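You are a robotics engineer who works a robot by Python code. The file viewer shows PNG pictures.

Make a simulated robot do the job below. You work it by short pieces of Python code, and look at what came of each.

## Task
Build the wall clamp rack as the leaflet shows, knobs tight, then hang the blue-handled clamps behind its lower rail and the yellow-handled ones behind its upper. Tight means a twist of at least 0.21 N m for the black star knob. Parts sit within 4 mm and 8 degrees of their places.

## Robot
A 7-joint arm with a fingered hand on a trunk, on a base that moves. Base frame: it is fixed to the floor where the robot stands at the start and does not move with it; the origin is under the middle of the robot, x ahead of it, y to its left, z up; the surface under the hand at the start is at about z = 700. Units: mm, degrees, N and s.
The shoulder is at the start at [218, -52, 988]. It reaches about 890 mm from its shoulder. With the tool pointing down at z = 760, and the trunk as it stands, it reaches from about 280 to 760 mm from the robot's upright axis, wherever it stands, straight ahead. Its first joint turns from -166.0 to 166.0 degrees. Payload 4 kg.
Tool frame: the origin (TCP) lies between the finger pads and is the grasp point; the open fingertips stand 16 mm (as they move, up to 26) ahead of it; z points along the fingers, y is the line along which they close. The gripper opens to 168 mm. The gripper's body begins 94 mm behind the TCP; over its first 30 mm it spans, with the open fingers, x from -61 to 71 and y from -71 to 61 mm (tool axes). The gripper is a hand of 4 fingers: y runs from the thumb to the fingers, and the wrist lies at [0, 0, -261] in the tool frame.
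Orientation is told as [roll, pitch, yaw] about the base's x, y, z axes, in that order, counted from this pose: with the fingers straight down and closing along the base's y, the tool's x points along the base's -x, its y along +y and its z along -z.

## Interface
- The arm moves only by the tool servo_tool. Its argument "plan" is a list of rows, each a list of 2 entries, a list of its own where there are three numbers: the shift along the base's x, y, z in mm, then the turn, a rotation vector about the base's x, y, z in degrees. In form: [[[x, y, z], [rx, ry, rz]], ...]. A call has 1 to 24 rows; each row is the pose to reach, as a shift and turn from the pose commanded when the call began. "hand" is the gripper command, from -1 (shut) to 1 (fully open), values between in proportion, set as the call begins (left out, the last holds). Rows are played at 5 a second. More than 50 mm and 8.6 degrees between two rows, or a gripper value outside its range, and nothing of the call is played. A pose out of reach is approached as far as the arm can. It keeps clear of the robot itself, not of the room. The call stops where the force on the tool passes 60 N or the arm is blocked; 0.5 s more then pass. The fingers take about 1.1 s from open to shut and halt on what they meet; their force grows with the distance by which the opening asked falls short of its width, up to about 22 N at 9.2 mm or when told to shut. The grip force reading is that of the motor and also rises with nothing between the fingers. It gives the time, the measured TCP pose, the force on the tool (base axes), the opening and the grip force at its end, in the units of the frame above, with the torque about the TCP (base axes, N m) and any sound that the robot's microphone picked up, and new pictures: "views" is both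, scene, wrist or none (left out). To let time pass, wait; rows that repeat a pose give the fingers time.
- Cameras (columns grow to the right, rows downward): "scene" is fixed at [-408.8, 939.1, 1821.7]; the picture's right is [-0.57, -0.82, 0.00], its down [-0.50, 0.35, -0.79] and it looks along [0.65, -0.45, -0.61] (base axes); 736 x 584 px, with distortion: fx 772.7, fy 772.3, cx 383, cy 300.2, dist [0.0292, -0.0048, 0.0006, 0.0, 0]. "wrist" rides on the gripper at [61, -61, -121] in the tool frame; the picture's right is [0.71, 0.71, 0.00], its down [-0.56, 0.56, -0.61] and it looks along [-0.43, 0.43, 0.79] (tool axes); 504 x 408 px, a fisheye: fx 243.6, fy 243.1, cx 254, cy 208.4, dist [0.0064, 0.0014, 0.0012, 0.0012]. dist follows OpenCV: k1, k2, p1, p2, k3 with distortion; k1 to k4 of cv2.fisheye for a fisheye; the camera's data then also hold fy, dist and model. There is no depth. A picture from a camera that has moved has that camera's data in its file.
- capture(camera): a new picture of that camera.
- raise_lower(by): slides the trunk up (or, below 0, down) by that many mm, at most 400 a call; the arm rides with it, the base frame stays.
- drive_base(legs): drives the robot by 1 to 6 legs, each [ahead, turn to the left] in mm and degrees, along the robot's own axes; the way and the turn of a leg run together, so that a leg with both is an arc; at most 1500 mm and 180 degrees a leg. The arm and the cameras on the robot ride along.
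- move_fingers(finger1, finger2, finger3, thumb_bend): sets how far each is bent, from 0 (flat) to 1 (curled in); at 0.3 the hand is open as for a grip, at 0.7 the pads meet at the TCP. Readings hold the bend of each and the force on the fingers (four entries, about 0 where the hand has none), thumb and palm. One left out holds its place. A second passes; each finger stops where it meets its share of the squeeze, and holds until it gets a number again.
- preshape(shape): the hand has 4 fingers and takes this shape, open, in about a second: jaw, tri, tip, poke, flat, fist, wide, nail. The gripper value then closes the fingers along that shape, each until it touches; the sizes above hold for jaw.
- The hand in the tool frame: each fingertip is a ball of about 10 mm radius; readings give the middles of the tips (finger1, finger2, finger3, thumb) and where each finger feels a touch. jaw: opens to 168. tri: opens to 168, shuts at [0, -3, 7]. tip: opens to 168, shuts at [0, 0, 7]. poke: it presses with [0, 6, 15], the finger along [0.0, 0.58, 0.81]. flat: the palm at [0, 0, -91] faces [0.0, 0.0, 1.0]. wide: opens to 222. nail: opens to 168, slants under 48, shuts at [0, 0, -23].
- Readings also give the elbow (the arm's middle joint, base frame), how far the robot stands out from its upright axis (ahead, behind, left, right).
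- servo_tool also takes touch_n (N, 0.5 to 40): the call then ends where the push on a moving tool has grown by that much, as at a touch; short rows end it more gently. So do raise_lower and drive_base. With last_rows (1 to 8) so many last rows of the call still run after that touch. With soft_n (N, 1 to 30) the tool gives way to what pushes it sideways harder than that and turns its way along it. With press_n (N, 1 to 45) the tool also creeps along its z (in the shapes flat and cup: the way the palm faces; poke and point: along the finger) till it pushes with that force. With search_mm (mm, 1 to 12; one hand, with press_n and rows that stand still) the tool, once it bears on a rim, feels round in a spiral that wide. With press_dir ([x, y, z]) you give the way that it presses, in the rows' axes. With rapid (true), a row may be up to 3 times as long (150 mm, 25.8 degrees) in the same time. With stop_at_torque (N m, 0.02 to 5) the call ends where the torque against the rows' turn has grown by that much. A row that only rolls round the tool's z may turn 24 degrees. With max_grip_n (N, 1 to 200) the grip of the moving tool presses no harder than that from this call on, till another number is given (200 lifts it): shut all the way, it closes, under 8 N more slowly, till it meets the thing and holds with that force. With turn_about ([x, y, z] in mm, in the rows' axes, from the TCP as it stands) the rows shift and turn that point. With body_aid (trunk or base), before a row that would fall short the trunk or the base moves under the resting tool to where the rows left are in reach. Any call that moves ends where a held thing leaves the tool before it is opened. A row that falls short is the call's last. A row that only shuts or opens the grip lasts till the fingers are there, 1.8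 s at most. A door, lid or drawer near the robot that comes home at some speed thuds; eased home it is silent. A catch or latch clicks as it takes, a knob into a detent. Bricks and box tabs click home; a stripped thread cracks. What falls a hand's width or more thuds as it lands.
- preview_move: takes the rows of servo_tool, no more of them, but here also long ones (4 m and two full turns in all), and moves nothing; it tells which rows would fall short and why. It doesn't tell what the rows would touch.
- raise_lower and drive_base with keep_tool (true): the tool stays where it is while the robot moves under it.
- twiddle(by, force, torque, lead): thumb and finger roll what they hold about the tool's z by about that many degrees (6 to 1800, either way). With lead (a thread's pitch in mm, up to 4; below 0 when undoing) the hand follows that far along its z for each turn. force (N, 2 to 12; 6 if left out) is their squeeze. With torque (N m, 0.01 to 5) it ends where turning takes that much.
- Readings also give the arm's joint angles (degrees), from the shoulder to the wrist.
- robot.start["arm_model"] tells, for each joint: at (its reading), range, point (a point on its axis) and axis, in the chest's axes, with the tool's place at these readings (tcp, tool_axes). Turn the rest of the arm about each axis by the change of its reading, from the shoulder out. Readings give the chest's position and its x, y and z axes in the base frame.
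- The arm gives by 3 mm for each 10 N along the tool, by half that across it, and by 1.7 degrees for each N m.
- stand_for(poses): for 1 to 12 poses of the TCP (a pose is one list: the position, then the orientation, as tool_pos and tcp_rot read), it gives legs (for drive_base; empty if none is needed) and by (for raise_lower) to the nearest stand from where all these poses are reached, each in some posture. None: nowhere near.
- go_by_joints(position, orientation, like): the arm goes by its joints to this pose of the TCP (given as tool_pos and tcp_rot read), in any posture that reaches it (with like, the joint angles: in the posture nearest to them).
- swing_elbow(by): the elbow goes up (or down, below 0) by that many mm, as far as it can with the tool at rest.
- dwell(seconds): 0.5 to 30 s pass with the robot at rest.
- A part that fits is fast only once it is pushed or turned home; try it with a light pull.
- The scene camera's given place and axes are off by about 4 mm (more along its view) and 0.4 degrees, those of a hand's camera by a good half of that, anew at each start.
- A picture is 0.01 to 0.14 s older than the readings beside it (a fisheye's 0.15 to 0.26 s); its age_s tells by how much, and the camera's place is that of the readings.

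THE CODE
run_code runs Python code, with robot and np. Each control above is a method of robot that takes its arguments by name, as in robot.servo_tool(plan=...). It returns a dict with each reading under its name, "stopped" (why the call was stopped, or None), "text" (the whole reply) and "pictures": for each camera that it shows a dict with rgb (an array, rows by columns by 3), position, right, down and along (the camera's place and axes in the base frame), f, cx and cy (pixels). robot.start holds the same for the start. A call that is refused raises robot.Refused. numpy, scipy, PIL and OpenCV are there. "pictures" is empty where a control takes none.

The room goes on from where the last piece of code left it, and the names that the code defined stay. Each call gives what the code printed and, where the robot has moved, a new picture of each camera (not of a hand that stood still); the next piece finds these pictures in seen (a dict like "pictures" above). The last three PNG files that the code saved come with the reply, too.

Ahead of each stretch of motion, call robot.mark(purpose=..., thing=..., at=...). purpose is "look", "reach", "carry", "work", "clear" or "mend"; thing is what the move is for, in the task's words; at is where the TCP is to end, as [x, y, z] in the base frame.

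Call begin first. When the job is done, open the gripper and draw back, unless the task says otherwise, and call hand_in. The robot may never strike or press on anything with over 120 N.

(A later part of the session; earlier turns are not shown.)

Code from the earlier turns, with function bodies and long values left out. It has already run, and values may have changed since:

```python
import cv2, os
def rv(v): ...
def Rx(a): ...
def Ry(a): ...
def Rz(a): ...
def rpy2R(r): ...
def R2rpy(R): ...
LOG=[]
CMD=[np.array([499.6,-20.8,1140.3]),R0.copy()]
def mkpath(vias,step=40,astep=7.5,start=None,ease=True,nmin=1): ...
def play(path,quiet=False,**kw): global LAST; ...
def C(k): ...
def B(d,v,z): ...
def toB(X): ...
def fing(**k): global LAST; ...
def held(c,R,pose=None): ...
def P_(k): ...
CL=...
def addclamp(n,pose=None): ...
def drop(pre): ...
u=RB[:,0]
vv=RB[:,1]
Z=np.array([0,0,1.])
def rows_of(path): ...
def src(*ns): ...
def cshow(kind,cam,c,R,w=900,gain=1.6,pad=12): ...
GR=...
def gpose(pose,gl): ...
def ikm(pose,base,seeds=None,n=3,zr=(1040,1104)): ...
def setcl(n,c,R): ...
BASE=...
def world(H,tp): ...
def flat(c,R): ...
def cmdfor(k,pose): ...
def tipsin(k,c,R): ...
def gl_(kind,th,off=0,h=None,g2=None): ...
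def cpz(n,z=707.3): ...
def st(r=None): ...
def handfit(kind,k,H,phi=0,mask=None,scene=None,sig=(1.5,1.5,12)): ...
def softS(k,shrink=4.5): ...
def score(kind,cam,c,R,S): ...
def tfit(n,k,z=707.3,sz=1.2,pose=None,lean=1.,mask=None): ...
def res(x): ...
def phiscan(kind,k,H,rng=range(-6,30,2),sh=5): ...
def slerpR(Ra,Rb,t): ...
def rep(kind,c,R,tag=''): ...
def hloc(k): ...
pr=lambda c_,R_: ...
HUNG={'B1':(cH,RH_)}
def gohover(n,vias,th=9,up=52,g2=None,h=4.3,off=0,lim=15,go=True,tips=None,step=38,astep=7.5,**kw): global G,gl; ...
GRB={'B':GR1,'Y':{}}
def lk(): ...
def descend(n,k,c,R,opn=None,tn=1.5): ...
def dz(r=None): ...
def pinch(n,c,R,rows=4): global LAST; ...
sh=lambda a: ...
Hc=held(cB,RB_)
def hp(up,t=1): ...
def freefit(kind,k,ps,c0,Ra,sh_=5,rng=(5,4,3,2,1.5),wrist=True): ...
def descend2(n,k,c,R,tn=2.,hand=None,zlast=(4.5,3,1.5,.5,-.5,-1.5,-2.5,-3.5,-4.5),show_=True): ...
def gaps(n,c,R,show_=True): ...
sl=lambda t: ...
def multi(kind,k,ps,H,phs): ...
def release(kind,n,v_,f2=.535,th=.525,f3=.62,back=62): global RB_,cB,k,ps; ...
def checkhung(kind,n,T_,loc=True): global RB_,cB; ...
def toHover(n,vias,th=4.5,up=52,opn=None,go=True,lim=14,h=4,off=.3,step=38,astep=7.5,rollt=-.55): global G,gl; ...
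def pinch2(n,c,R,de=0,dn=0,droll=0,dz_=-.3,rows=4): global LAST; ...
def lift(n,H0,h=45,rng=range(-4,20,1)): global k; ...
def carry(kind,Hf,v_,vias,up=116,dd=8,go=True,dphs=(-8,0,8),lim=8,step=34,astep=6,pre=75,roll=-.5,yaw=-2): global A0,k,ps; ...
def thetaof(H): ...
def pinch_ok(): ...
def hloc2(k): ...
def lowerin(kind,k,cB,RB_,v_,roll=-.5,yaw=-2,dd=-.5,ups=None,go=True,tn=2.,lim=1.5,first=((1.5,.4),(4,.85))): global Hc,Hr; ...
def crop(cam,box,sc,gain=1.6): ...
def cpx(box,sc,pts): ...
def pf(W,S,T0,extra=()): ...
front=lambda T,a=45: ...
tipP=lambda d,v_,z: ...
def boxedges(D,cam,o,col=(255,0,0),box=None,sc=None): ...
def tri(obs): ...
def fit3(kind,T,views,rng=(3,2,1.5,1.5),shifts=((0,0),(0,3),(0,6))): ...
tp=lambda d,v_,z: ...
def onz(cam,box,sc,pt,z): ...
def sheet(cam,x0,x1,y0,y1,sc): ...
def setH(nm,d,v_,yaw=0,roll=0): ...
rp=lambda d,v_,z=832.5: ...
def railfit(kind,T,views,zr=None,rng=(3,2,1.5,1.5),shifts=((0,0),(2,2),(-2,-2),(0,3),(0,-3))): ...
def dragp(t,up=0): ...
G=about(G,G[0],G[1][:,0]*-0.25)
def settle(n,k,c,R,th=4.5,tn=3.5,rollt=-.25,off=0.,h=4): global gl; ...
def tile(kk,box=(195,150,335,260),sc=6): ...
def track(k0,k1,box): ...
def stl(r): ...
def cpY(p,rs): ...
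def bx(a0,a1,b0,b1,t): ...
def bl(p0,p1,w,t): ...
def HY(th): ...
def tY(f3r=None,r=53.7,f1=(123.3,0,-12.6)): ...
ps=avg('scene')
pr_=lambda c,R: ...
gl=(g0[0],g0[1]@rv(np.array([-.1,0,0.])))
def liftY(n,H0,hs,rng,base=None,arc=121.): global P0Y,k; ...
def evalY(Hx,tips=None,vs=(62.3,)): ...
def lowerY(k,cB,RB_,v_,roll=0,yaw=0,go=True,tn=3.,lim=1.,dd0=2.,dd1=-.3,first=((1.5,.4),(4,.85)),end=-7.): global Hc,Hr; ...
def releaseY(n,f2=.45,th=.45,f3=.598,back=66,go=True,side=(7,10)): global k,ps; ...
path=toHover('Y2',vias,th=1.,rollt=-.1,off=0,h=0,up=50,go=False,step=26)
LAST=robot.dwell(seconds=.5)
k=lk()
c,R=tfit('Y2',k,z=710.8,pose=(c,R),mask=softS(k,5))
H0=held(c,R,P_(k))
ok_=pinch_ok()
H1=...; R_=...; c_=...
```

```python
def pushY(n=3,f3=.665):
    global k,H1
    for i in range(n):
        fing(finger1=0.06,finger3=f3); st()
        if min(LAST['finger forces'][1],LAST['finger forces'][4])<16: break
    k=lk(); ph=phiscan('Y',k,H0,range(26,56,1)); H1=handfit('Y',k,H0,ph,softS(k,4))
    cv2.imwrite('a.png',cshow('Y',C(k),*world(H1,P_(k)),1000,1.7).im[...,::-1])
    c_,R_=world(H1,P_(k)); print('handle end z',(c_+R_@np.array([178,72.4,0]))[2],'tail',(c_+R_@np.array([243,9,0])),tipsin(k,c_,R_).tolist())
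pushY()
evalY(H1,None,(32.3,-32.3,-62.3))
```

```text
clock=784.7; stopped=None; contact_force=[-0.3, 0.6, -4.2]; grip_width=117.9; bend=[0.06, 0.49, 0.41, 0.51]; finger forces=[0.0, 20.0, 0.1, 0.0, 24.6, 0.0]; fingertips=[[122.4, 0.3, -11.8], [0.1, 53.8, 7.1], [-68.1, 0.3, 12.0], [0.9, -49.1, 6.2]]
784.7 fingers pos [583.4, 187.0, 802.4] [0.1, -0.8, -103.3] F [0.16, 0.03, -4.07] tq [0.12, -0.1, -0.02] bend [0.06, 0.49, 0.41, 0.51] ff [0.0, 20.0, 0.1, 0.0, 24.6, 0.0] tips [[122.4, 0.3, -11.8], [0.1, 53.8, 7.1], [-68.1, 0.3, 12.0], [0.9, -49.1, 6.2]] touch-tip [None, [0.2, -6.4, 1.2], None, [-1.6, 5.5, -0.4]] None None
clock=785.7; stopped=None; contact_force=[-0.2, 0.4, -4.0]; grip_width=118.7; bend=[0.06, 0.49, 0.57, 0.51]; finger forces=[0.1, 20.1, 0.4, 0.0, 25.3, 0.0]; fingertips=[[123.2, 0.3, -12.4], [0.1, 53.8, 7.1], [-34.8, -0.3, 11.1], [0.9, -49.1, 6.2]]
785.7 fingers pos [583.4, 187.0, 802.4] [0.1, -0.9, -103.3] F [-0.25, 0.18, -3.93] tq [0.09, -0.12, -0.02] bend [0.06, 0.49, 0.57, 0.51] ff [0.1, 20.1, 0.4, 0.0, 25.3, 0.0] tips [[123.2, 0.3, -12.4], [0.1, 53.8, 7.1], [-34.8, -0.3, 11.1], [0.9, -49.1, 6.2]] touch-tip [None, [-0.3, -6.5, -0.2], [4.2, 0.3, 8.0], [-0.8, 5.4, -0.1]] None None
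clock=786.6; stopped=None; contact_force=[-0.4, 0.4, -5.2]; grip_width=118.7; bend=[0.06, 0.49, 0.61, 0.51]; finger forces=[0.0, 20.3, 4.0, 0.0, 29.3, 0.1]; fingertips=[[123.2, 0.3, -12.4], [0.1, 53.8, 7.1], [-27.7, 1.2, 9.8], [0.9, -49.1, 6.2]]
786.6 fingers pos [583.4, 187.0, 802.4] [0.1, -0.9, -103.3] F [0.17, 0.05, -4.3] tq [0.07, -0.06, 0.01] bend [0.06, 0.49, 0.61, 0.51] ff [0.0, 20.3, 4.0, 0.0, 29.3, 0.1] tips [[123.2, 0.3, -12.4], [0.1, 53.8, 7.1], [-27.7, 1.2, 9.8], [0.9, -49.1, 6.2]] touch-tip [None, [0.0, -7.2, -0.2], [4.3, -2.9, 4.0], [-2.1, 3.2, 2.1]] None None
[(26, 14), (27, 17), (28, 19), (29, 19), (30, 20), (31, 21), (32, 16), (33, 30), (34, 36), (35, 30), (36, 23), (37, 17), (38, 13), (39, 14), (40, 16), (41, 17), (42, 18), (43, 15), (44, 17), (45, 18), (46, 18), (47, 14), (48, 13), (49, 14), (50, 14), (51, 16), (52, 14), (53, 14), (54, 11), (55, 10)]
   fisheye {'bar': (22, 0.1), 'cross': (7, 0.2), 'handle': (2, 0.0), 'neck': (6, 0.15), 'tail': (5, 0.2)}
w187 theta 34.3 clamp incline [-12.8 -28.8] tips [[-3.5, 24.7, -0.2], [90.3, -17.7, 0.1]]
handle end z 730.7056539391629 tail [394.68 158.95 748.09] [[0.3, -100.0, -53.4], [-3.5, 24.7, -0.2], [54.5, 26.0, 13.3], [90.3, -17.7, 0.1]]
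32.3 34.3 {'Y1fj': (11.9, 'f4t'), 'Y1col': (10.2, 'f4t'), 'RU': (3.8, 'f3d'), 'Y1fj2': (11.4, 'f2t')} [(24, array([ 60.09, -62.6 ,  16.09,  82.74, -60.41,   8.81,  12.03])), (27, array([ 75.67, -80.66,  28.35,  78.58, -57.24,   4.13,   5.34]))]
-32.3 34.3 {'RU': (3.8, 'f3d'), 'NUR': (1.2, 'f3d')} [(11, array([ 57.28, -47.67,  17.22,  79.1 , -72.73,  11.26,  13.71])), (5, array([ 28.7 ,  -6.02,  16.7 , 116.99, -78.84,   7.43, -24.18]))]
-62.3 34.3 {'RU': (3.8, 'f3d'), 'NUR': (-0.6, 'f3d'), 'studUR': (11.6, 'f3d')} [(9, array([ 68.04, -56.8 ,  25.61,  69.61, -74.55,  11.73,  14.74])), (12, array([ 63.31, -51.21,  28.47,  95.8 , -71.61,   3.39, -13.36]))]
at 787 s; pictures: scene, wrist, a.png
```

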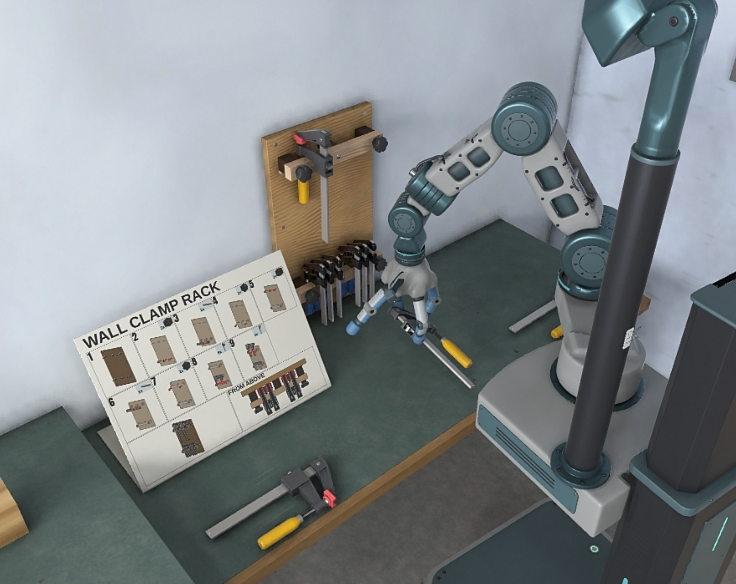

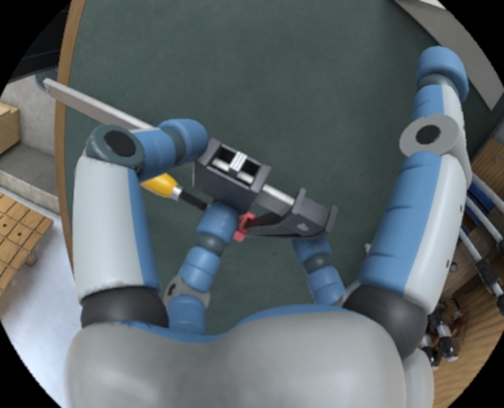

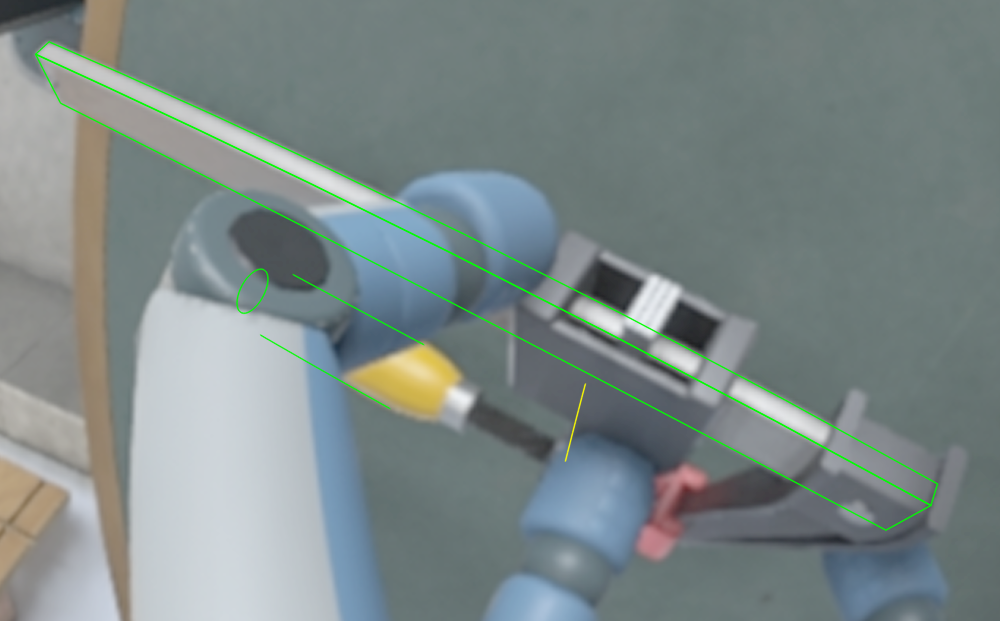

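```python
Hf=H1
vias=[(('+',24,4,60),.07),(B(210,0,1060),.55),(B(190,18,1228),.92)]
carry('Y',Hf,29,vias,up=128,dd=10,dphs=(-3,0,3),step=36,astep=6,pre=75,roll=0,yaw=0,lim=4)
hloc2(k)
cB,RB_=multi('Y',k,ps,H1,(-1.5,0,1.5))
Hh=handfit('Y',k,H1,0,softS(k,4)); rep('Y',*world(Hh,P_(k)),'hand only')
ch,Rh=world(Hh,P_(k)); cM=(cB+ch)/2; cM[2]=ch[2]+.5; RM=slerpR(RB_,Rh,.5); rep('Y',cM,RM,'mean')
path=lowerY(k,cM,RM,32.3,go=False,dd0=1.,dd1=-1.5)
```

```text
22 rows 94
clear {'Y1fj': (17.3, 'held', 16), 'Y1fj2': (17.2, 'held', 16), 'Y1col': (16.7, 'held', 16), 'Y1arm': (19.2, 'held', 17), 'RU': (11.9, 'held', np.float64(17.5)), 'SU2': (13.7, 'held', 18), 'Y1pad': (16.6, 'held', 19), 'board': (13.1, 'held', 18), 'Y1boss': (18.6, 'held', 19)}
clear {'Y1fj': (12.0, 'held', 16), 'Y1col': (10.6, 'held', 16), 'Y1bar': (18.5, 'held', 16), 'Y1fj2': (11.6, 'held', 17), 'Y1arm': (13.1, 'held', 17), 'RU': (11.8, 'held', np.float64(17.5)), 'SU2': (16.6, 'held', 19), 'Y1pad': (10.6, 'held', np.float64(17.5)), 'Y1boss': (12.5, 'held', 19), 'board': (13.0, 'held', 18)}
clear {'Y1col': (4.4, 'held', 16), 'Y1fj': (6.4, 'held', 16), 'Y1bar': (12.5, 'held', 16), 'Y1pin': (19.7, 'held', 15), 'Y1fj2': (5.8, 'held', 19), 'Y1arm': (6.9, 'held', 17), 'RU': (11.9, 'held', np.float64(17.5)), 'Y1pad': (4.5, 'held', np.float64(17.5)), 'Y1boss': (6.5, 'held', 19), 'board': (13.2, 'held', 19), 'SU2': (20.5, 'held', 18), 'Y1screw': (21.1, 'held', 19)}
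every row is in reach
791.5 fingers pos [721.9, 249.4, 1282.4] [75.7, 19.5, -30.4] F [0.3, -0.2, -5.1] tq [0.01, 0.12, 0.02] bend [0.06, 0.5, 0.61, 0.51] ff [0.0, 19.6, 4.2, 0.0, 28.1, 0.0] tips [[123.2, 0.3, -12.4], [0.2, 51.4, 6.7], [-27.7, 1.2, 9.8], [0.1, -49.2, 5.6]] touch-tip [None, [-0.7, -6.2, 0.1], [4.8, -1.2, 5.8], [0.2, 3.3, 1.6]] None None
[53.9, -54.2, 12.1, 78.6, -64.1, 13.1, 19.3]
hole [-36.28  82.16] [-36.28  82.16]
local [0. 0. 0. 0. 0. 0.] [0. 0.]
   fisheye {'bar': (21, 0.35), 'cross': (6, 1.26), 'neck': (6, 0.55), 'tail': (5, 0.11)}
   radial {'bar': (30, 0.2), 'cross': (9, 0.3), 'handle': (13, 0.13), 'hend': (3, 0.31), 'neck': (6, 0.08), 'tail': (5, 0.8)}
both bar@rail [  97.5   28.3 1258. ] handle end [  24.3   26.9 1143. ] pad [  25.4   27.1 1288.5] rot about u,v,z [-0.08 -0.42 -0.95]
-1.5 theta 33.5 score 37.3 62.6 [[-0.2, 27.0, -1.3], [55.7, 29.2, 12.0], [91.2, -14.9, 0.5]]
   fisheye {'bar': (21, 0.35), 'cross': (5, 1.06), 'neck': (6, 0.46), 'tail': (5, 0.09)}
   radial {'bar': (30, 0.19), 'cross': (9, 0.36), 'handle': (13, 0.1), 'hend': (3, 0.27), 'neck': (6, 0.09), 'tail': (5, 0.73)}
both bar@rail [  97.5   28.3 1258.2] handle end [  24.4   26.9 1143.1] pad [  25.3   27.2 1288.6] rot about u,v,z [-0.1  -0.38 -0.95]
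0 theta 33.5 score 37.2 62.8 [[-0.1, 27.0, -1.2], [55.9, 29.1, 12.0], [91.4, -14.9, 0.6]]
   fisheye {'bar': (21, 0.37), 'cross': (6, 1.33), 'neck': (6, 0.53), 'tail': (5, 0.1)}
   radial {'bar': (30, 0.2), 'cross': (9, 0.32), 'handle': (13, 0.13), 'hend': (3, 0.25), 'neck': (6, 0.05), 'tail': (5, 0.77)}
both bar@rail [  97.5   28.3 1258. ] handle end [  24.3   26.9 1143. ] pad [  25.4   27.1 1288.5] rot about u,v,z [-0.08 -0.41 -0.95]
1.5 theta 33.5 score 37.3 62.7 [[-0.2, 27.0, -1.3], [55.7, 29.2, 12.0], [91.3, -14.9, 0.5]]
BEST bar@rail [  97.5   28.3 1258.2] handle end [  24.4   26.9 1143.1] pad [  25.3   27.2 1288.6] rot about u,v,z [-0.1  -0.38 -0.95]
   fisheye {'bar': (20, 0.15), 'cross': (9, 0.47), 'handle': (2, 0.27), 'neck': (6, 0.41), 'tail': (5, 0.06)}
w188 theta 34.7 clamp incline [-57.3   0.4] tips [[-2.3, 25.6, 0.6], [89.2, -16.3, 1.3]]
hand only bar@rail [  96.1   29.4 1256. ] handle end [  23.    29.6 1140.9] pad [  23.9   30.  1286.4] rot about u,v,z [-0.16 -0.36  0.39]
mean bar@rail [  96.8   28.9 1256.5] handle end [  23.7   28.3 1141.4] pad [  24.6   28.6 1286.9] rot about u,v,z [-0.13 -0.37 -0.28]
21 up0 126.4 {'board': (0.5, 'held', 13.0), 'Y1pad': (6.7, 'held', 2.0), 'Y1fj2': (7.9, 'held', 3.0), 'RU': (1.2, 'held', 14.0), 'Y1handle': (5.6, 'held', 12.0)}
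hand only {'RU': (3.2, 'f3d')}
every row is in reach
at 791 s; pictures: scene, wrist, a.png, b.png
```

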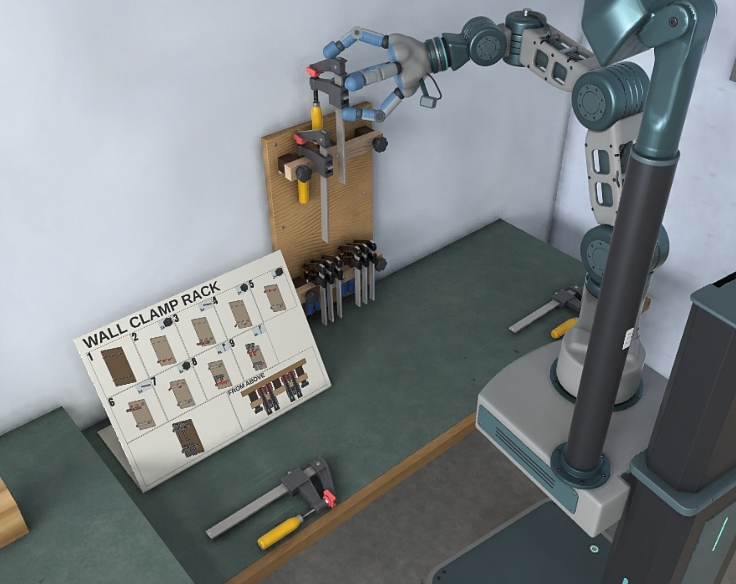

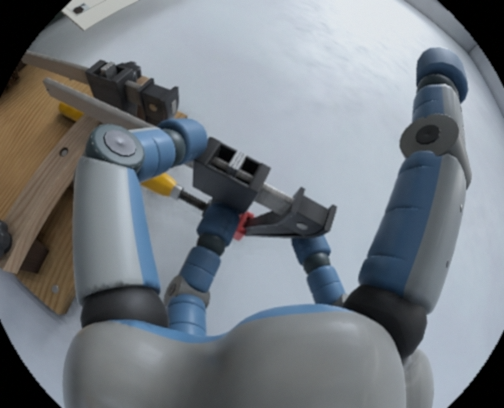

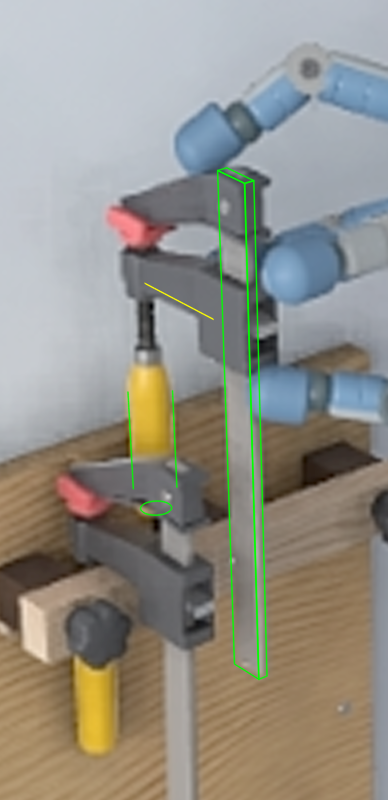

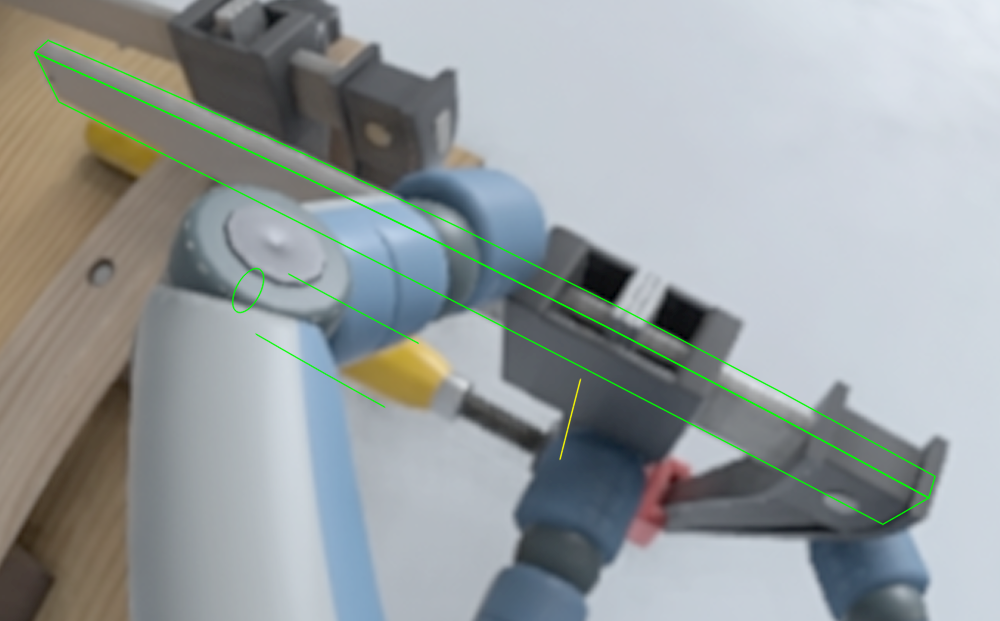

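```python
r=lowerY(k,cM,RM,32.3,dd0=1.2,dd1=-1.3,tn=3.5,lim=.4)
rep('Y',*world(Hc,tuple(CMD)),'now')
releaseY('Y2',go=False)
```

```text
21 up0 126.4 {'board': (0.7, 'held', 13.0), 'Y1pad': (6.7, 'held', 2.0), 'Y1fj2': (7.9, 'held', 3.0), 'RU': (1.2, 'held', 14.0), 'Y1handle': (5.6, 'held', 12.5)}
hand only {'RU': (3.3, 'f3d')}
every row is in reach
798.8 stopped in row 21: the force on the tool changed by as much as was asked; the commanded pose now lies on the row's line, as far along as the tool got F [ 0.7  -0.89 -2.6 ] tq -0.036 tcp [  82.71   27.75 1154.9 ] fk [  82.75   28.02 1154.5 ] [110.2  13.2  58.5] [58.0, -60.3, 20.2, 96.9, -60.0, 0.0, -3.8] [0.0, 20.4, 4.2, 0.1, 27.8, 0.0] None
798.8 fingers pos [734.6, 253.7, 1154.9] [76.0, 19.6, -29.8] F [0.8, -0.8, -2.6] tq [-0.02, 0.05, 0.0] bend [0.06, 0.5, 0.61, 0.51] ff [0.0, 20.4, 4.2, 0.1, 27.8, 0.0] tips [[123.2, 0.3, -12.4], [0.2, 51.4, 6.7], [-27.7, 1.2, 9.8], [0.1, -49.2, 5.6]] touch-tip [None, [-0.1, -5.5, -0.1], [3.6, -1.2, 5.0], [0.2, 3.3, 1.5]] stopped in row 21: the force on the tool changed by as much as was asked; the commanded pose now lies on the row's line, as far along as the tool got None
now bar@rail [  83.3   33.5 1127.9] handle end [  10.7   33.5 1012.5] pad [  10.9   33.7 1158. ] rot about u,v,z [-0.09 -0.11  0.11]
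{'RU': (2.3, 'f3d', 0), 'Y2bar': (1.9, 'f4t', 0), 'Y2fj': (5.6, 'f2d', 0), 'Y2fj2': (6.7, 'f2t', 0), 'Y2col': (0.3, 'f3t', 0), 'Y2arm': (-2.8, 'f3t', 0)}
at 799 s; pictures: scene, wrist
```

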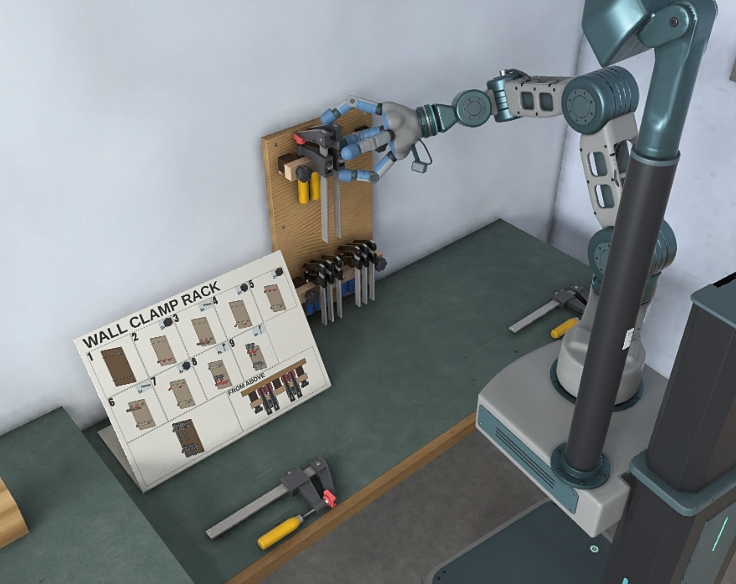

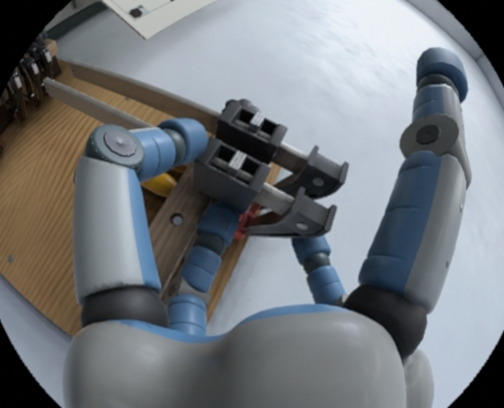

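```python
T_=releaseY('Y2')
def chkY(n,T_):
    global c_,R_
    outs=[]
    for tilt in(0,-1.5,-3):
        piv=T_[0]+T_[1]@np.array([70.,35,0]); Q=rv(vv*tilt); T2=(piv+Q@(T_[0]-piv),Q@T_[1])
        cc,RR=railfit('Y',T2,[k,ps],zr=GR['Y']['z']+14-1,shifts=((0,0),(2,2),(-2,-2)))
        outs.append((score('Y',C(k),cc,RR,softS(k,4))+score('Y',C(ps),cc,RR,None),cc,RR))
    _,c_,R_=max(outs,key=lambda x:x[0]); rep('Y',c_,R_,n)
    HUNG[n]=(c_,R_); drop(n); addclamp(n,HUNG[n])
    cv2.imwrite('a.png',cshow('Y',C(ps),c_,R_,900,1.3,pad=30).im[...,::-1]); cv2.imwrite('b.png',cshow('Y',C(k),c_,R_,1100,1.9,pad=25).im[...,::-1])
chkY('Y2',T_)
```

```text
clock=799.8; stopped=None; contact_force=[-0.3, -0.8, -0.6]; grip_width=124.4; bend=[0.06, 0.45, 0.59, 0.45]; finger forces=[0.0, 0.0, 0.0, 0.1, 0.0, 0.0]; fingertips=[[123.2, 0.3, -12.4], [0.0, 63.3, 6.5], [-31.8, 0.6, 7.2], [0.2, -63.2, 5.5]]
799.8 fingers pos [734.4, 253.5, 1155.0] [76.1, 19.5, -29.7] F [0.02, 0.24, -0.36] tq [0.04, 0.01, -0.02] bend [0.06, 0.45, 0.59, 0.45] ff [0.0, 0.0, 0.0, 0.1, 0.0, 0.0] tips [[123.2, 0.3, -12.4], [0.0, 63.3, 6.5], [-31.8, 0.6, 7.2], [0.2, -63.2, 5.5]] touch-tip [None, None, None, None] None None
801.4 fingers pos [708.6, 184.0, 1185.6] [76.1, 19.5, -29.7] F [-0.5, -0.5, 0.7] tq [0.02, 0.03, -0.04] bend [0.06, 0.45, 0.59, 0.45] ff [0.0, 0.0, 0.1, 0.0, 0.0, 0.1] tips [[123.2, 0.3, -12.4], [0.0, 63.3, 6.5], [-33.1, 0.2, 7.0], [0.3, -62.0, 6.0]] touch-tip [None, None, None, None] None None
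[34.8, 61.5] bar@rail [  81.3   31.1 1129.1] handle end [   8.9   28.9 1013.6] pad [   9.    27.  1159.1] rot about u,v,z [ 0.75 -0.03 -2.91]
[37.3, 55.3] bar@rail [  83.9   33.4 1128.5] handle end [   9.5   32.5 1014.4] pad [  12.1   32.5 1159.8] rot about u,v,z [-0.   -1.02 -0.67]
[26.3, 61.2] bar@rail [  80.7   31.1 1128.9] handle end [   6.9   31.8 1014.3] pad [   8.6   30.7 1159.8] rot about u,v,z [ 0.43 -0.67 -0.08]
Y2 bar@rail [  81.3   31.1 1129.1] handle end [   8.9   28.9 1013.6] pad [   9.    27.  1159.1] rot about u,v,z [ 0.75 -0.03 -2.91]
at 801 s; pictures: scene, wrist, a.png, b.png
```

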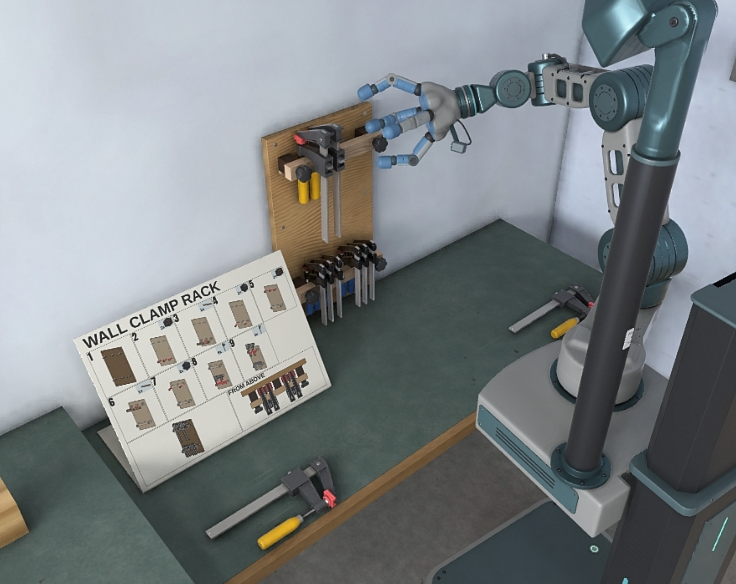

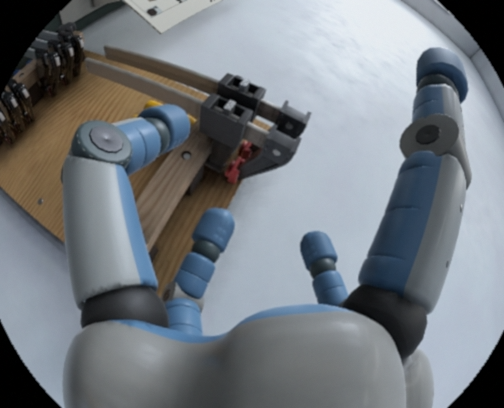

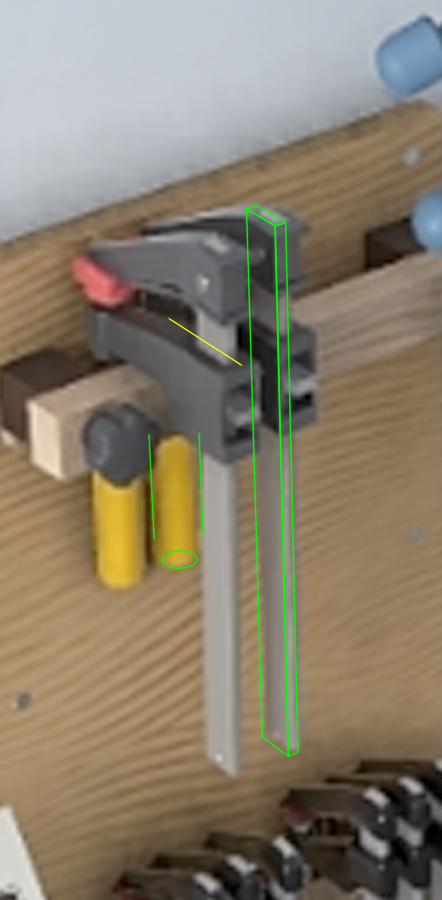

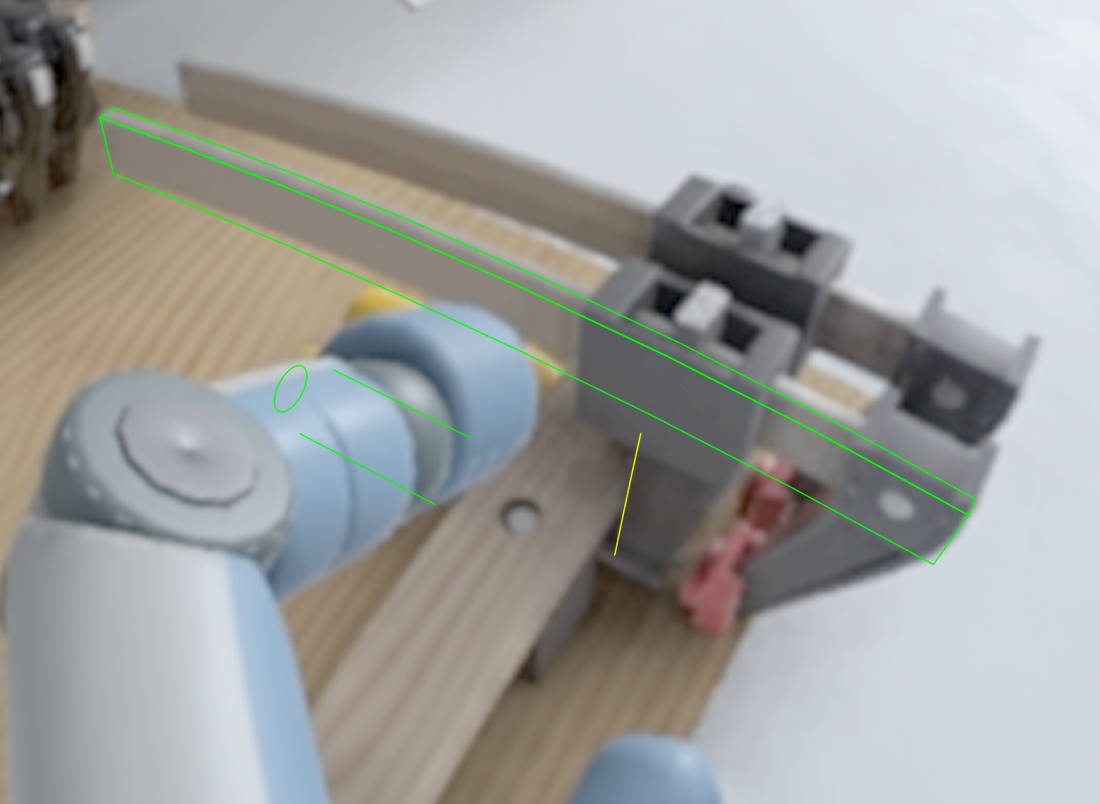

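```python
piv=T_[0]+T_[1]@np.array([70.,35,0]); Q=rv(vv*-.7); HUNG['Y2']=(piv+Q@(T_[0]-piv)-u*1.,Q@T_[1]); drop('Y2'); addclamp('Y2',HUNG['Y2'])
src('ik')
print([(j.get('range')) for j in robot.start['arm_model']['joints']] if isinstance(robot.start['arm_model'],dict) and 'joints' in robot.start['arm_model'] else robot.start['arm_model'])
g0=gl_('Y',1.,0,h=0,g2=GRB['Y'])
for n_ in('Y4','Y3'):
    Gx=gpose(flat(*cpz(n_,711.)),g0); print(n_,Gx[0].round(),R2rpy(Gx[1]).round(1),toB(Gx[0]).round(),ikm(Gx,BASE,n=8))
print(LAST['joint angles'])
```

```text
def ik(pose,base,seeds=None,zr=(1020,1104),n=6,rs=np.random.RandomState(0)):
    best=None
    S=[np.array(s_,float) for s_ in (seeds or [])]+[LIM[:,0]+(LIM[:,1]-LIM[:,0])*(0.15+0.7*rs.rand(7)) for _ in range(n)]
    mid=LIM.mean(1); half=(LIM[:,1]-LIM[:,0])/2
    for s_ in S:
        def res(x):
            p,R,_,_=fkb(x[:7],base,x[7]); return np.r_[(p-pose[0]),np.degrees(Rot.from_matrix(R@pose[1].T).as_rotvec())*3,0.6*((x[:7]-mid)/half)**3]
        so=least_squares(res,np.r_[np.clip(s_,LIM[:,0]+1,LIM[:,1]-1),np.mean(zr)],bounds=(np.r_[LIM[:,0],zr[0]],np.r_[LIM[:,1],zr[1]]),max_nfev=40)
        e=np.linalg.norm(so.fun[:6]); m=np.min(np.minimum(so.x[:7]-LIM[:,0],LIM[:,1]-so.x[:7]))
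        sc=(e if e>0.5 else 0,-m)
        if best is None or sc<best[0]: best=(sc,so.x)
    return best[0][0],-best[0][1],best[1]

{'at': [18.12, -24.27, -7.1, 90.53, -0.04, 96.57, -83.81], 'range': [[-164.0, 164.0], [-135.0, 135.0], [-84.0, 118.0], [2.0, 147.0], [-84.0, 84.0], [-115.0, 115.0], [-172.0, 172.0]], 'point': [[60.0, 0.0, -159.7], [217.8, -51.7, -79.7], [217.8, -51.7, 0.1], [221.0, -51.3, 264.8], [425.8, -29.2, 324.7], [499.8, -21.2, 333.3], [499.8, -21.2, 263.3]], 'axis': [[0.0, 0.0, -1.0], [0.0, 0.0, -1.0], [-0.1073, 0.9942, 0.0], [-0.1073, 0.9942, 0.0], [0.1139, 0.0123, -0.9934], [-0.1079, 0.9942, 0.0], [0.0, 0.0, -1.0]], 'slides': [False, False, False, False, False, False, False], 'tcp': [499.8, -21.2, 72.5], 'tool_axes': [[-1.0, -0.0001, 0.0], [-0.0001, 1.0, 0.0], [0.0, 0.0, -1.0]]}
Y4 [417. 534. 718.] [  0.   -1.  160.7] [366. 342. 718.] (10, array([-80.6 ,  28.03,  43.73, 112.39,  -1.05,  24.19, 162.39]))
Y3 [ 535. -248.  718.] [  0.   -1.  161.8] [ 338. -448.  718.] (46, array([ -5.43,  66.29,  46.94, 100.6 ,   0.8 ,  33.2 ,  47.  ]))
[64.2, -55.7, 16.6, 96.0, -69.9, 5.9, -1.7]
at 801 s; pictures: none, as the robot has not moved
```

```python
GRB['Y']={'lo':np.array([91.,-18.6]),'hi':np.array([-3.4,24.4])}
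CL['Y4']=[424.5,490.,95.25]; drop('Y4'); addclamp('Y4',cpz('Y4',711.))
vias=[(B(190,-30,1184),.06),(B(285,110,1010),.55),(B(350,290,850),.92)]
path=toHover('Y4',vias,th=1.,rollt=-.1,off=0,h=0,up=52,go=False,step=40,astep=7.8)
print([R2rpy(p_[1]).round(0).tolist() for p_ in path[::3]])
pp=path[1::2]+[path[-1],G]
print(robot.preview_move(plan=rows_of(pp))['text'][:900])
```

```text
24 rows [  0.1  -1.  160.8] 
 half {'RU': (17.2, 'f3t', 0), 'NUR': (19.1, 'f3d', np.float64(0.5))} 
 open {'NUR': (20.0, 'f3t', 0)} 
 as is {}
down {}
every row is in reach
[[75.0, 21.0, -32.0], [69.0, 32.0, -50.0], [54.0, 41.0, -77.0], [34.0, 43.0, -109.0], [16.0, 38.0, -139.0], [5.0, 26.0, -163.0], [0.0, 12.0, 177.0], [-0.0, 1.0, 163.0]]
would fall short: row 12, 13, 14 (row 12: joint 4, 7 at its end (1 is at the shoulder); short by 11.0 mm and 2.0 degrees; another posture of the arm reaches the last pose; with body_aid the robot looks for a place from which the rows are in reach)
fingertips at the last pose, as now bent (base frame): [[534.0, 492.0, 726.0], [397.0, 473.0, 710.0], [387.0, 544.0, 710.0], [438.0, 591.0, 710.0]]
at 801 s; pictures: scene, wrist
```

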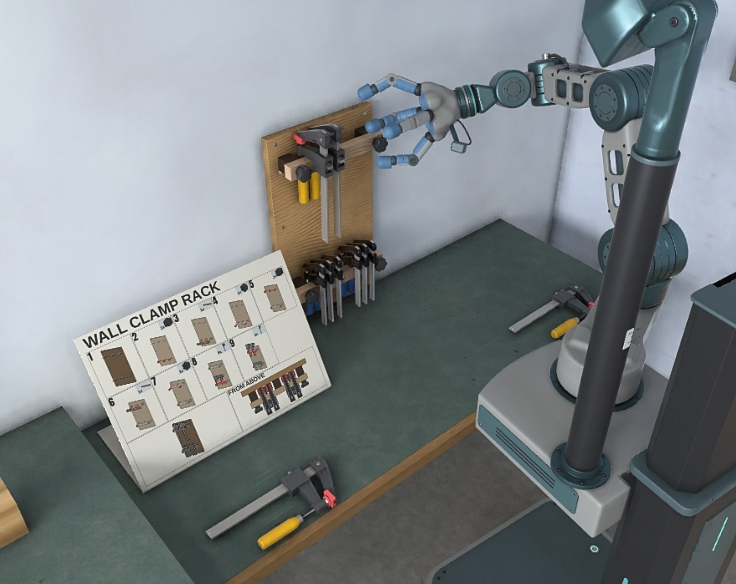

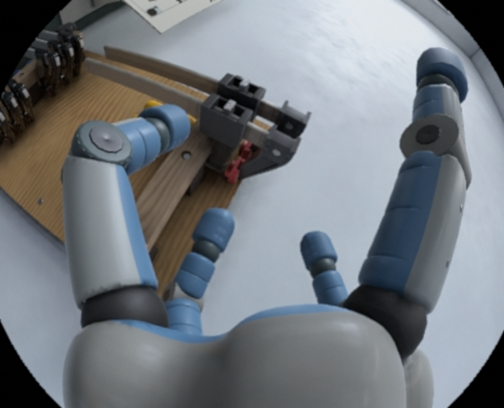

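```python
for r in LOG:
    if isinstance(r,dict) and 'tool_pos' in r and r.get('clock',0)>560 and r['tool_pos'][1]>400 and r.get('joint angles') and r['tool_pos'][2]>750: print(r['clock'],r['tool_pos'],r['tcp_rot'],r['joint angles'])
hovY=(G[0]+Z*52,G[1])
def Rrpy(r,p_,y): return Rz(y)@Ry(p_)@Rx(r)@rpy2R([0,0,0]) if 0 else None
def tryp(V,tag):
    pth=mkpath(V+[hovY],step=70,astep=15); pth+=[G]
    print(tag,len(pth),robot.preview_move(plan=rows_of(pth[:24]))['text'].split('\n')[0][:260])
sl=lambda t:slerpR(CMD[1],hovY[1],t)
dn_=lambda dy:rv(Z*dy)@hovY[1]
tryp([(B(190,-30,1184),sl(.06)),(B(300,150,1000),dn_(70)),(hovY[0]+Z*60,dn_(35))],'late turn')
tryp([(B(190,-30,1184),sl(.06)),(B(300,150,1000),dn_(70)),(hovY[0]+np.array([-20,120,70]),dn_(35)),(hovY[0]+np.array([-10,60,30]),dn_(5))],'from left')
tryp([(B(190,-30,1184),sl(.06)),(B(300,150,1000),dn_(70)),(hovY[0]+np.array([0,220,70]),dn_(45)),(hovY[0]+np.array([0,120,30]),dn_(10))],'from far left')
print(robot.stand_for(poses=[np.r_[G[0],R2rpy(G[1])].tolist()]) ['text'][:400])
```

```text
586.9 [481.8, 674.8, 769.0] [-0.8, -7.9, -24.7] [-40.9, -35.4, 67.0, 52.4, 16.6, 61.9, -3.6]
588.1 [481.7, 675.0, 768.8] [-0.7, -8.1, -24.8] [-40.7, -35.7, 66.9, 52.6, 16.6, 61.7, -3.5]
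601.0 [463.8, 703.2, 762.1] [0.1, -4.5, -36.1] [-46.2, -28.7, 71.4, 44.8, 10.4, 64.8, 11.6]
602.1 [463.7, 703.2, 761.9] [0.1, -4.5, -36.1] [-46.2, -28.7, 71.4, 44.8, 10.4, 64.8, 11.5]
603.0 [463.7, 703.2, 761.9] [0.1, -4.5, -36.1] [-46.2, -28.7, 71.4, 44.8, 10.4, 64.8, 11.5]
604.3 [463.7, 703.2, 761.9] [0.1, -4.5, -36.1] [-46.2, -28.7, 71.4, 44.8, 10.4, 64.8, 11.5]
622.2 [501.1, 455.6, 771.0] [0.7, -4.8, -111.9] [10.7, -80.0, 50.9, 83.9, 1.1, 50.1, 90.3]
629.0 [499.2, 459.1, 762.5] [0.4, -4.5, -112.3] [9.7, -78.8, 51.2, 84.8, 0.4, 48.5, 91.0]
630.1 [499.2, 458.9, 762.3] [0.4, -4.5, -112.3] [9.7, -78.8, 51.3, 84.8, 0.4, 48.5, 91.0]
631.1 [499.1, 458.9, 762.3] [0.4, -4.5, -112.3] [9.7, -78.8, 51.3, 84.8, 0.4, 48.5, 91.0]
632.0 [499.1, 458.9, 762.3] [0.4, -4.5, -112.3] [9.7, -78.8, 51.3, 84.8, 0.4, 48.5, 91.0]
632.9 [499.1, 458.9, 762.3] [0.4, -4.5, -112.3] [9.7, -78.8, 51.3, 84.8, 0.4, 48.5, 91.0]
late turn 16 every row is in reach
from left 18 every row is in reach
from far left 21 every row is in reach
legs: [[0.0, -90.0], [-150.0, 0.0], [0.0, 90.0]]
by: 0.0
at 801 s; pictures: scene, wrist
```

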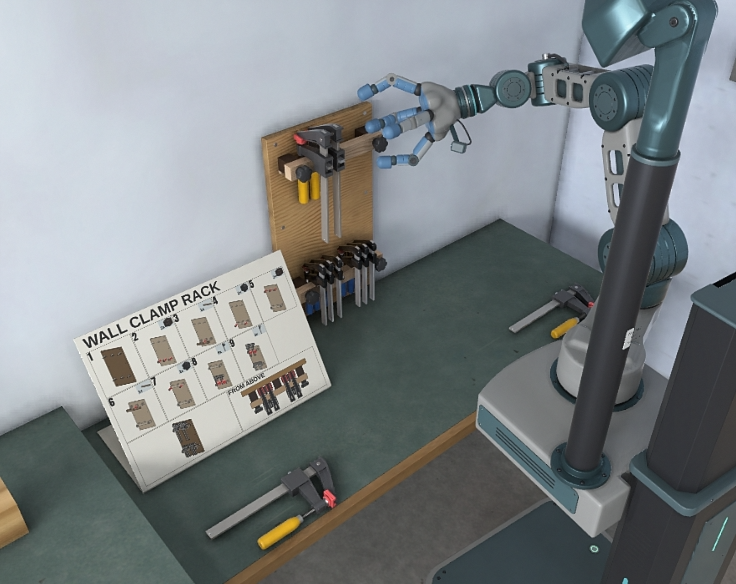

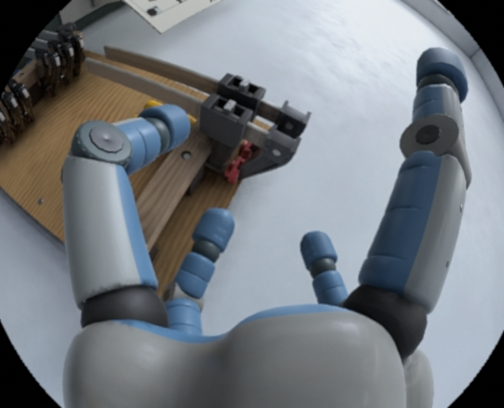

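```python
vias=[(B(190,-30,1184),.06),(B(300,150,1000),dn_(72)),(hovY[0]+np.array([4,-10,55]),dn_(34))]
path=toHover('Y4',vias,th=1.,rollt=-.1,off=0,h=0,up=52,go=False,step=44,astep=8.3)
print([(p_[0].round(0).tolist(),round(R2rpy(p_[1])[2])) for p_ in path])
for pp in (path[:24],path[:8:2]+path[8:-1]+[(G[0]+Z*26,G[1]),G]):
    print(len(pp),robot.preview_move(plan=rows_of(pp[:24]))['text'].split('\n')[0][:300])
```

```text
26 rows [  0.1  -1.  160.8] 
 half {'RU': (17.2, 'f3t', 0), 'NUR': (19.0, 'f3d', np.float64(0.5))} 
 open {'NUR': (25.0, 'f3t', 0)} 
 as is {}
down {}
every row is in reach
[([687.0, 185.0, 1186.0], -32), ([643.0, 184.0, 1185.0], -37), ([619.0, 185.0, 1181.0], -45), ([603.0, 190.0, 1175.0], -53), ([589.0, 197.0, 1166.0], -62), ([578.0, 207.0, 1154.0], -70), ([568.0, 220.0, 1140.0], -79), ([560.0, 234.0, 1124.0], -87), ([552.0, 250.0, 1107.0], -95), ([544.0, 268.0, 1088.0], -102), ([537.0, 287.0, 1068.0], -109), ([528.0, 306.0, 1048.0], -115), ([519.0, 326.0, 1027.0], -121), ([508.0, 345.0, 1006.0], -126), ([493.0, 372.0, 979.0], -133), ([477.0, 402.0, 952.0], -138), ([463.0, 433.0, 924.0], -144), ([448.0, 463.0, 896.0], -149), ([435.0, 493.0, 867.0], -155), ([424.0, 519.0, 835.0], -162), ([421.0, 526.0, 814.0], -170), ([419.0, 529.0, 798.0], -179), ([418.0, 532.0, 784.0], 173), ([418.0, 533.0, 774.0], 165), ([418.0, 533.0, 770.0], 161), ([418.0, 533.0, 770.0], 161)]
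24 every row is in reach
23 every row is in reach
at 801 s; pictures: scene, wrist
```

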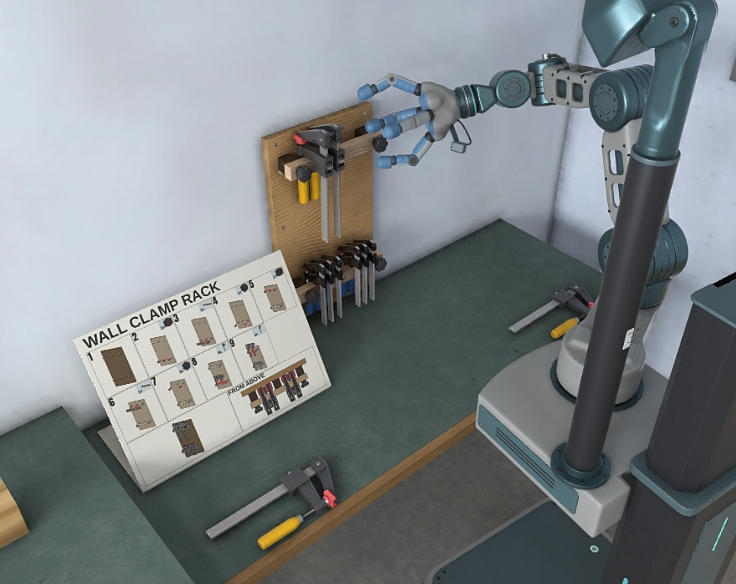

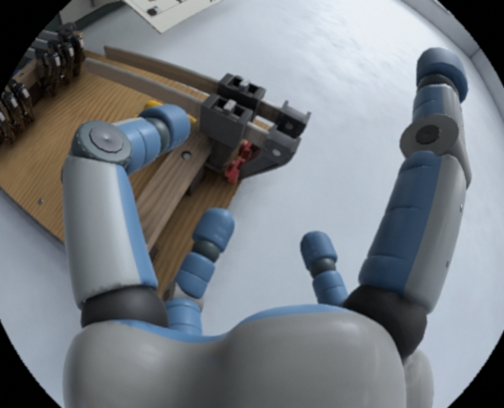

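```python
toHover('Y4',vias,th=1.,rollt=-.1,off=0,h=0,up=52,step=44,astep=8.3)
print(LAST['joint angles'])
k=lk(); c,R=tfit('Y4',k,z=711.,mask=softS(k,4))
cv2.imwrite('a.png',cshow('Y',C(k),c,R,1100,1.9).im[...,::-1])
```

```text
26 rows [  0.1  -1.  160.8] 
 half {'RU': (17.2, 'f3t', 0), 'NUR': (19.0, 'f3d', np.float64(0.5))} 
 open {'NUR': (25.0, 'f3t', 0)} 
 as is {}
down {}
every row is in reach
808.3 tip pos [417.9, 532.8, 768.7] [0.2, -1.1, 160.9] F [0.6, -0.1, -0.6] tq [0.0, 0.02, -0.01] bend [0.05, 0.45, 0.04, 0.45] ff [0.0, 0.0, 0.0, 0.0, 0.2, 0.0] tips [[123.8, 0.2, -13.3], [-0.1, 62.7, 7.3], [-123.9, -0.2, -12.7], [0.3, -62.0, 6.0]] touch-tip [None, None, None, None] None None
[-56.3, -7.7, 33.1, 117.9, -1.2, 29.3, 173.6]
   fisheye {'bar': (18, 0.41), 'cross': (7, 0.33), 'handle': (3, 0.15), 'neck': (6, 0.09), 'tail': (5, 0.08)}
Y4 w190 [424.64 495.   710.35] 95.9 [ 0.11 -0.23]
at 808 s; pictures: scene, wrist, a.png
```

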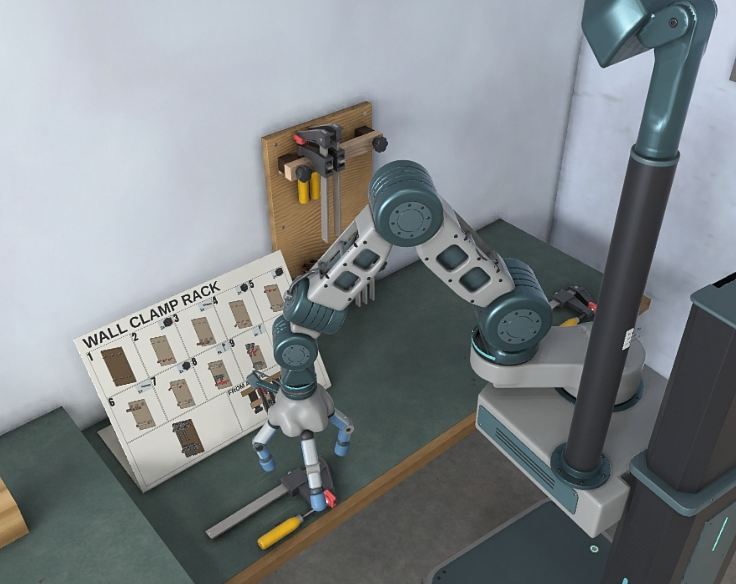

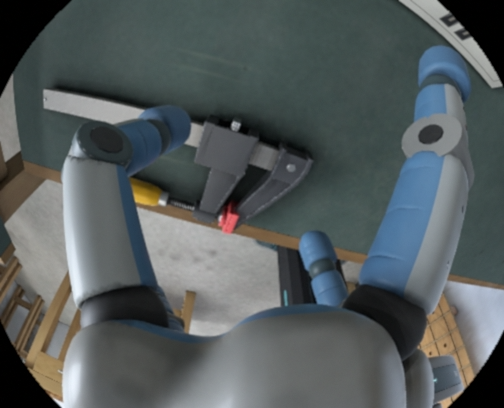

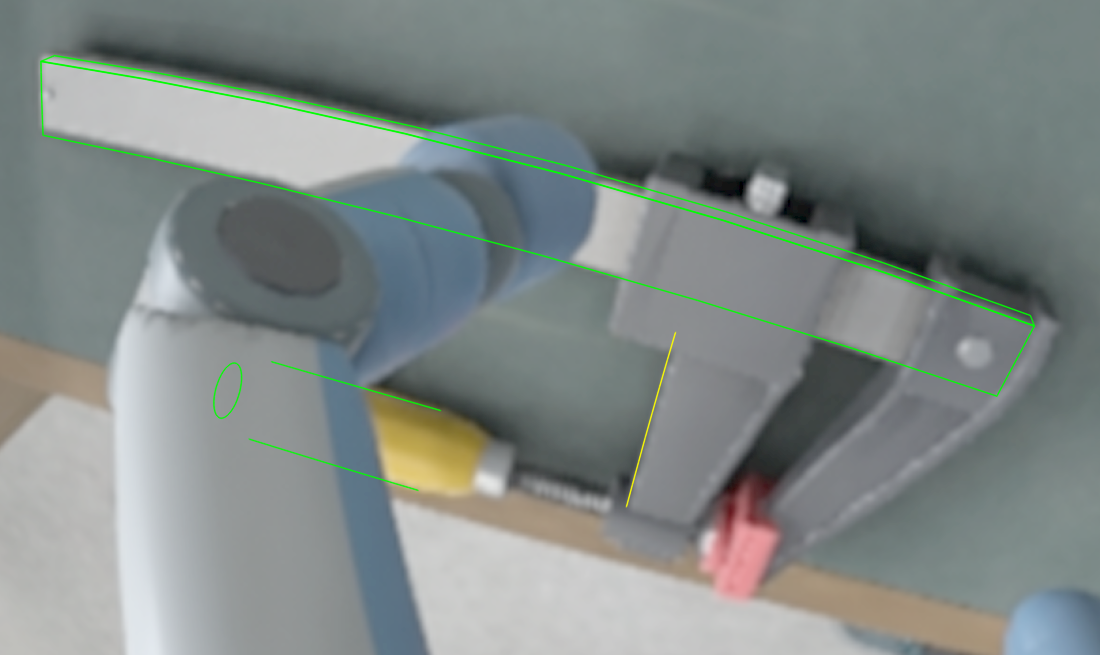

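```python
k=lk(); c,R=tfit('Y4',k,z=711.,pose=(c,R),mask=softS(k,4))
cv2.imwrite('a.png',cshow('Y',C(k),c,R,1100,1.9).im[...,::-1])
setcl('Y4',c,R); drop('Y4'); addclamp('Y4',cpz('Y4',711.))
G=gpose(flat(c,R),gl); Gc=cmdfor(k,G); print(Gc[0],R2rpy(Gc[1]),CMD[0],R2rpy(CMD[1]))
print(robot.preview_move(plan=rows_of([(Gc[0]+Z*30,Gc[1]),Gc]))['text'][:300])
print(toB(c+R@np.array([185,83,0])),toB(c+R@np.array([40,84,0])))
```

```text
fisheye {'bar': (21, 0.55), 'cross': (8, 0.22), 'handle': (3, 0.12), 'neck': (6, 0.1), 'tail': (5, 0.11)}
Y4 w191 [424.59 494.97 710.36] 95.8 [ 0.1  -0.18]
[417.81 538.63 718.92] [  0.03  -0.93 161.22] [417.72 533.31 770.  ] [  0.1   -1.   160.76]
every row is in reach
fingertips at the last pose, as now bent (base frame): [[535.0, 498.0, 728.0], [398.0, 479.0, 710.0], [301.0, 578.0, 732.0], [438.0, 597.0, 711.0]]
[444.   488.68 710.42] [446.83 343.7  710.17]
at 808 s; pictures: scene, wrist, a.png
```

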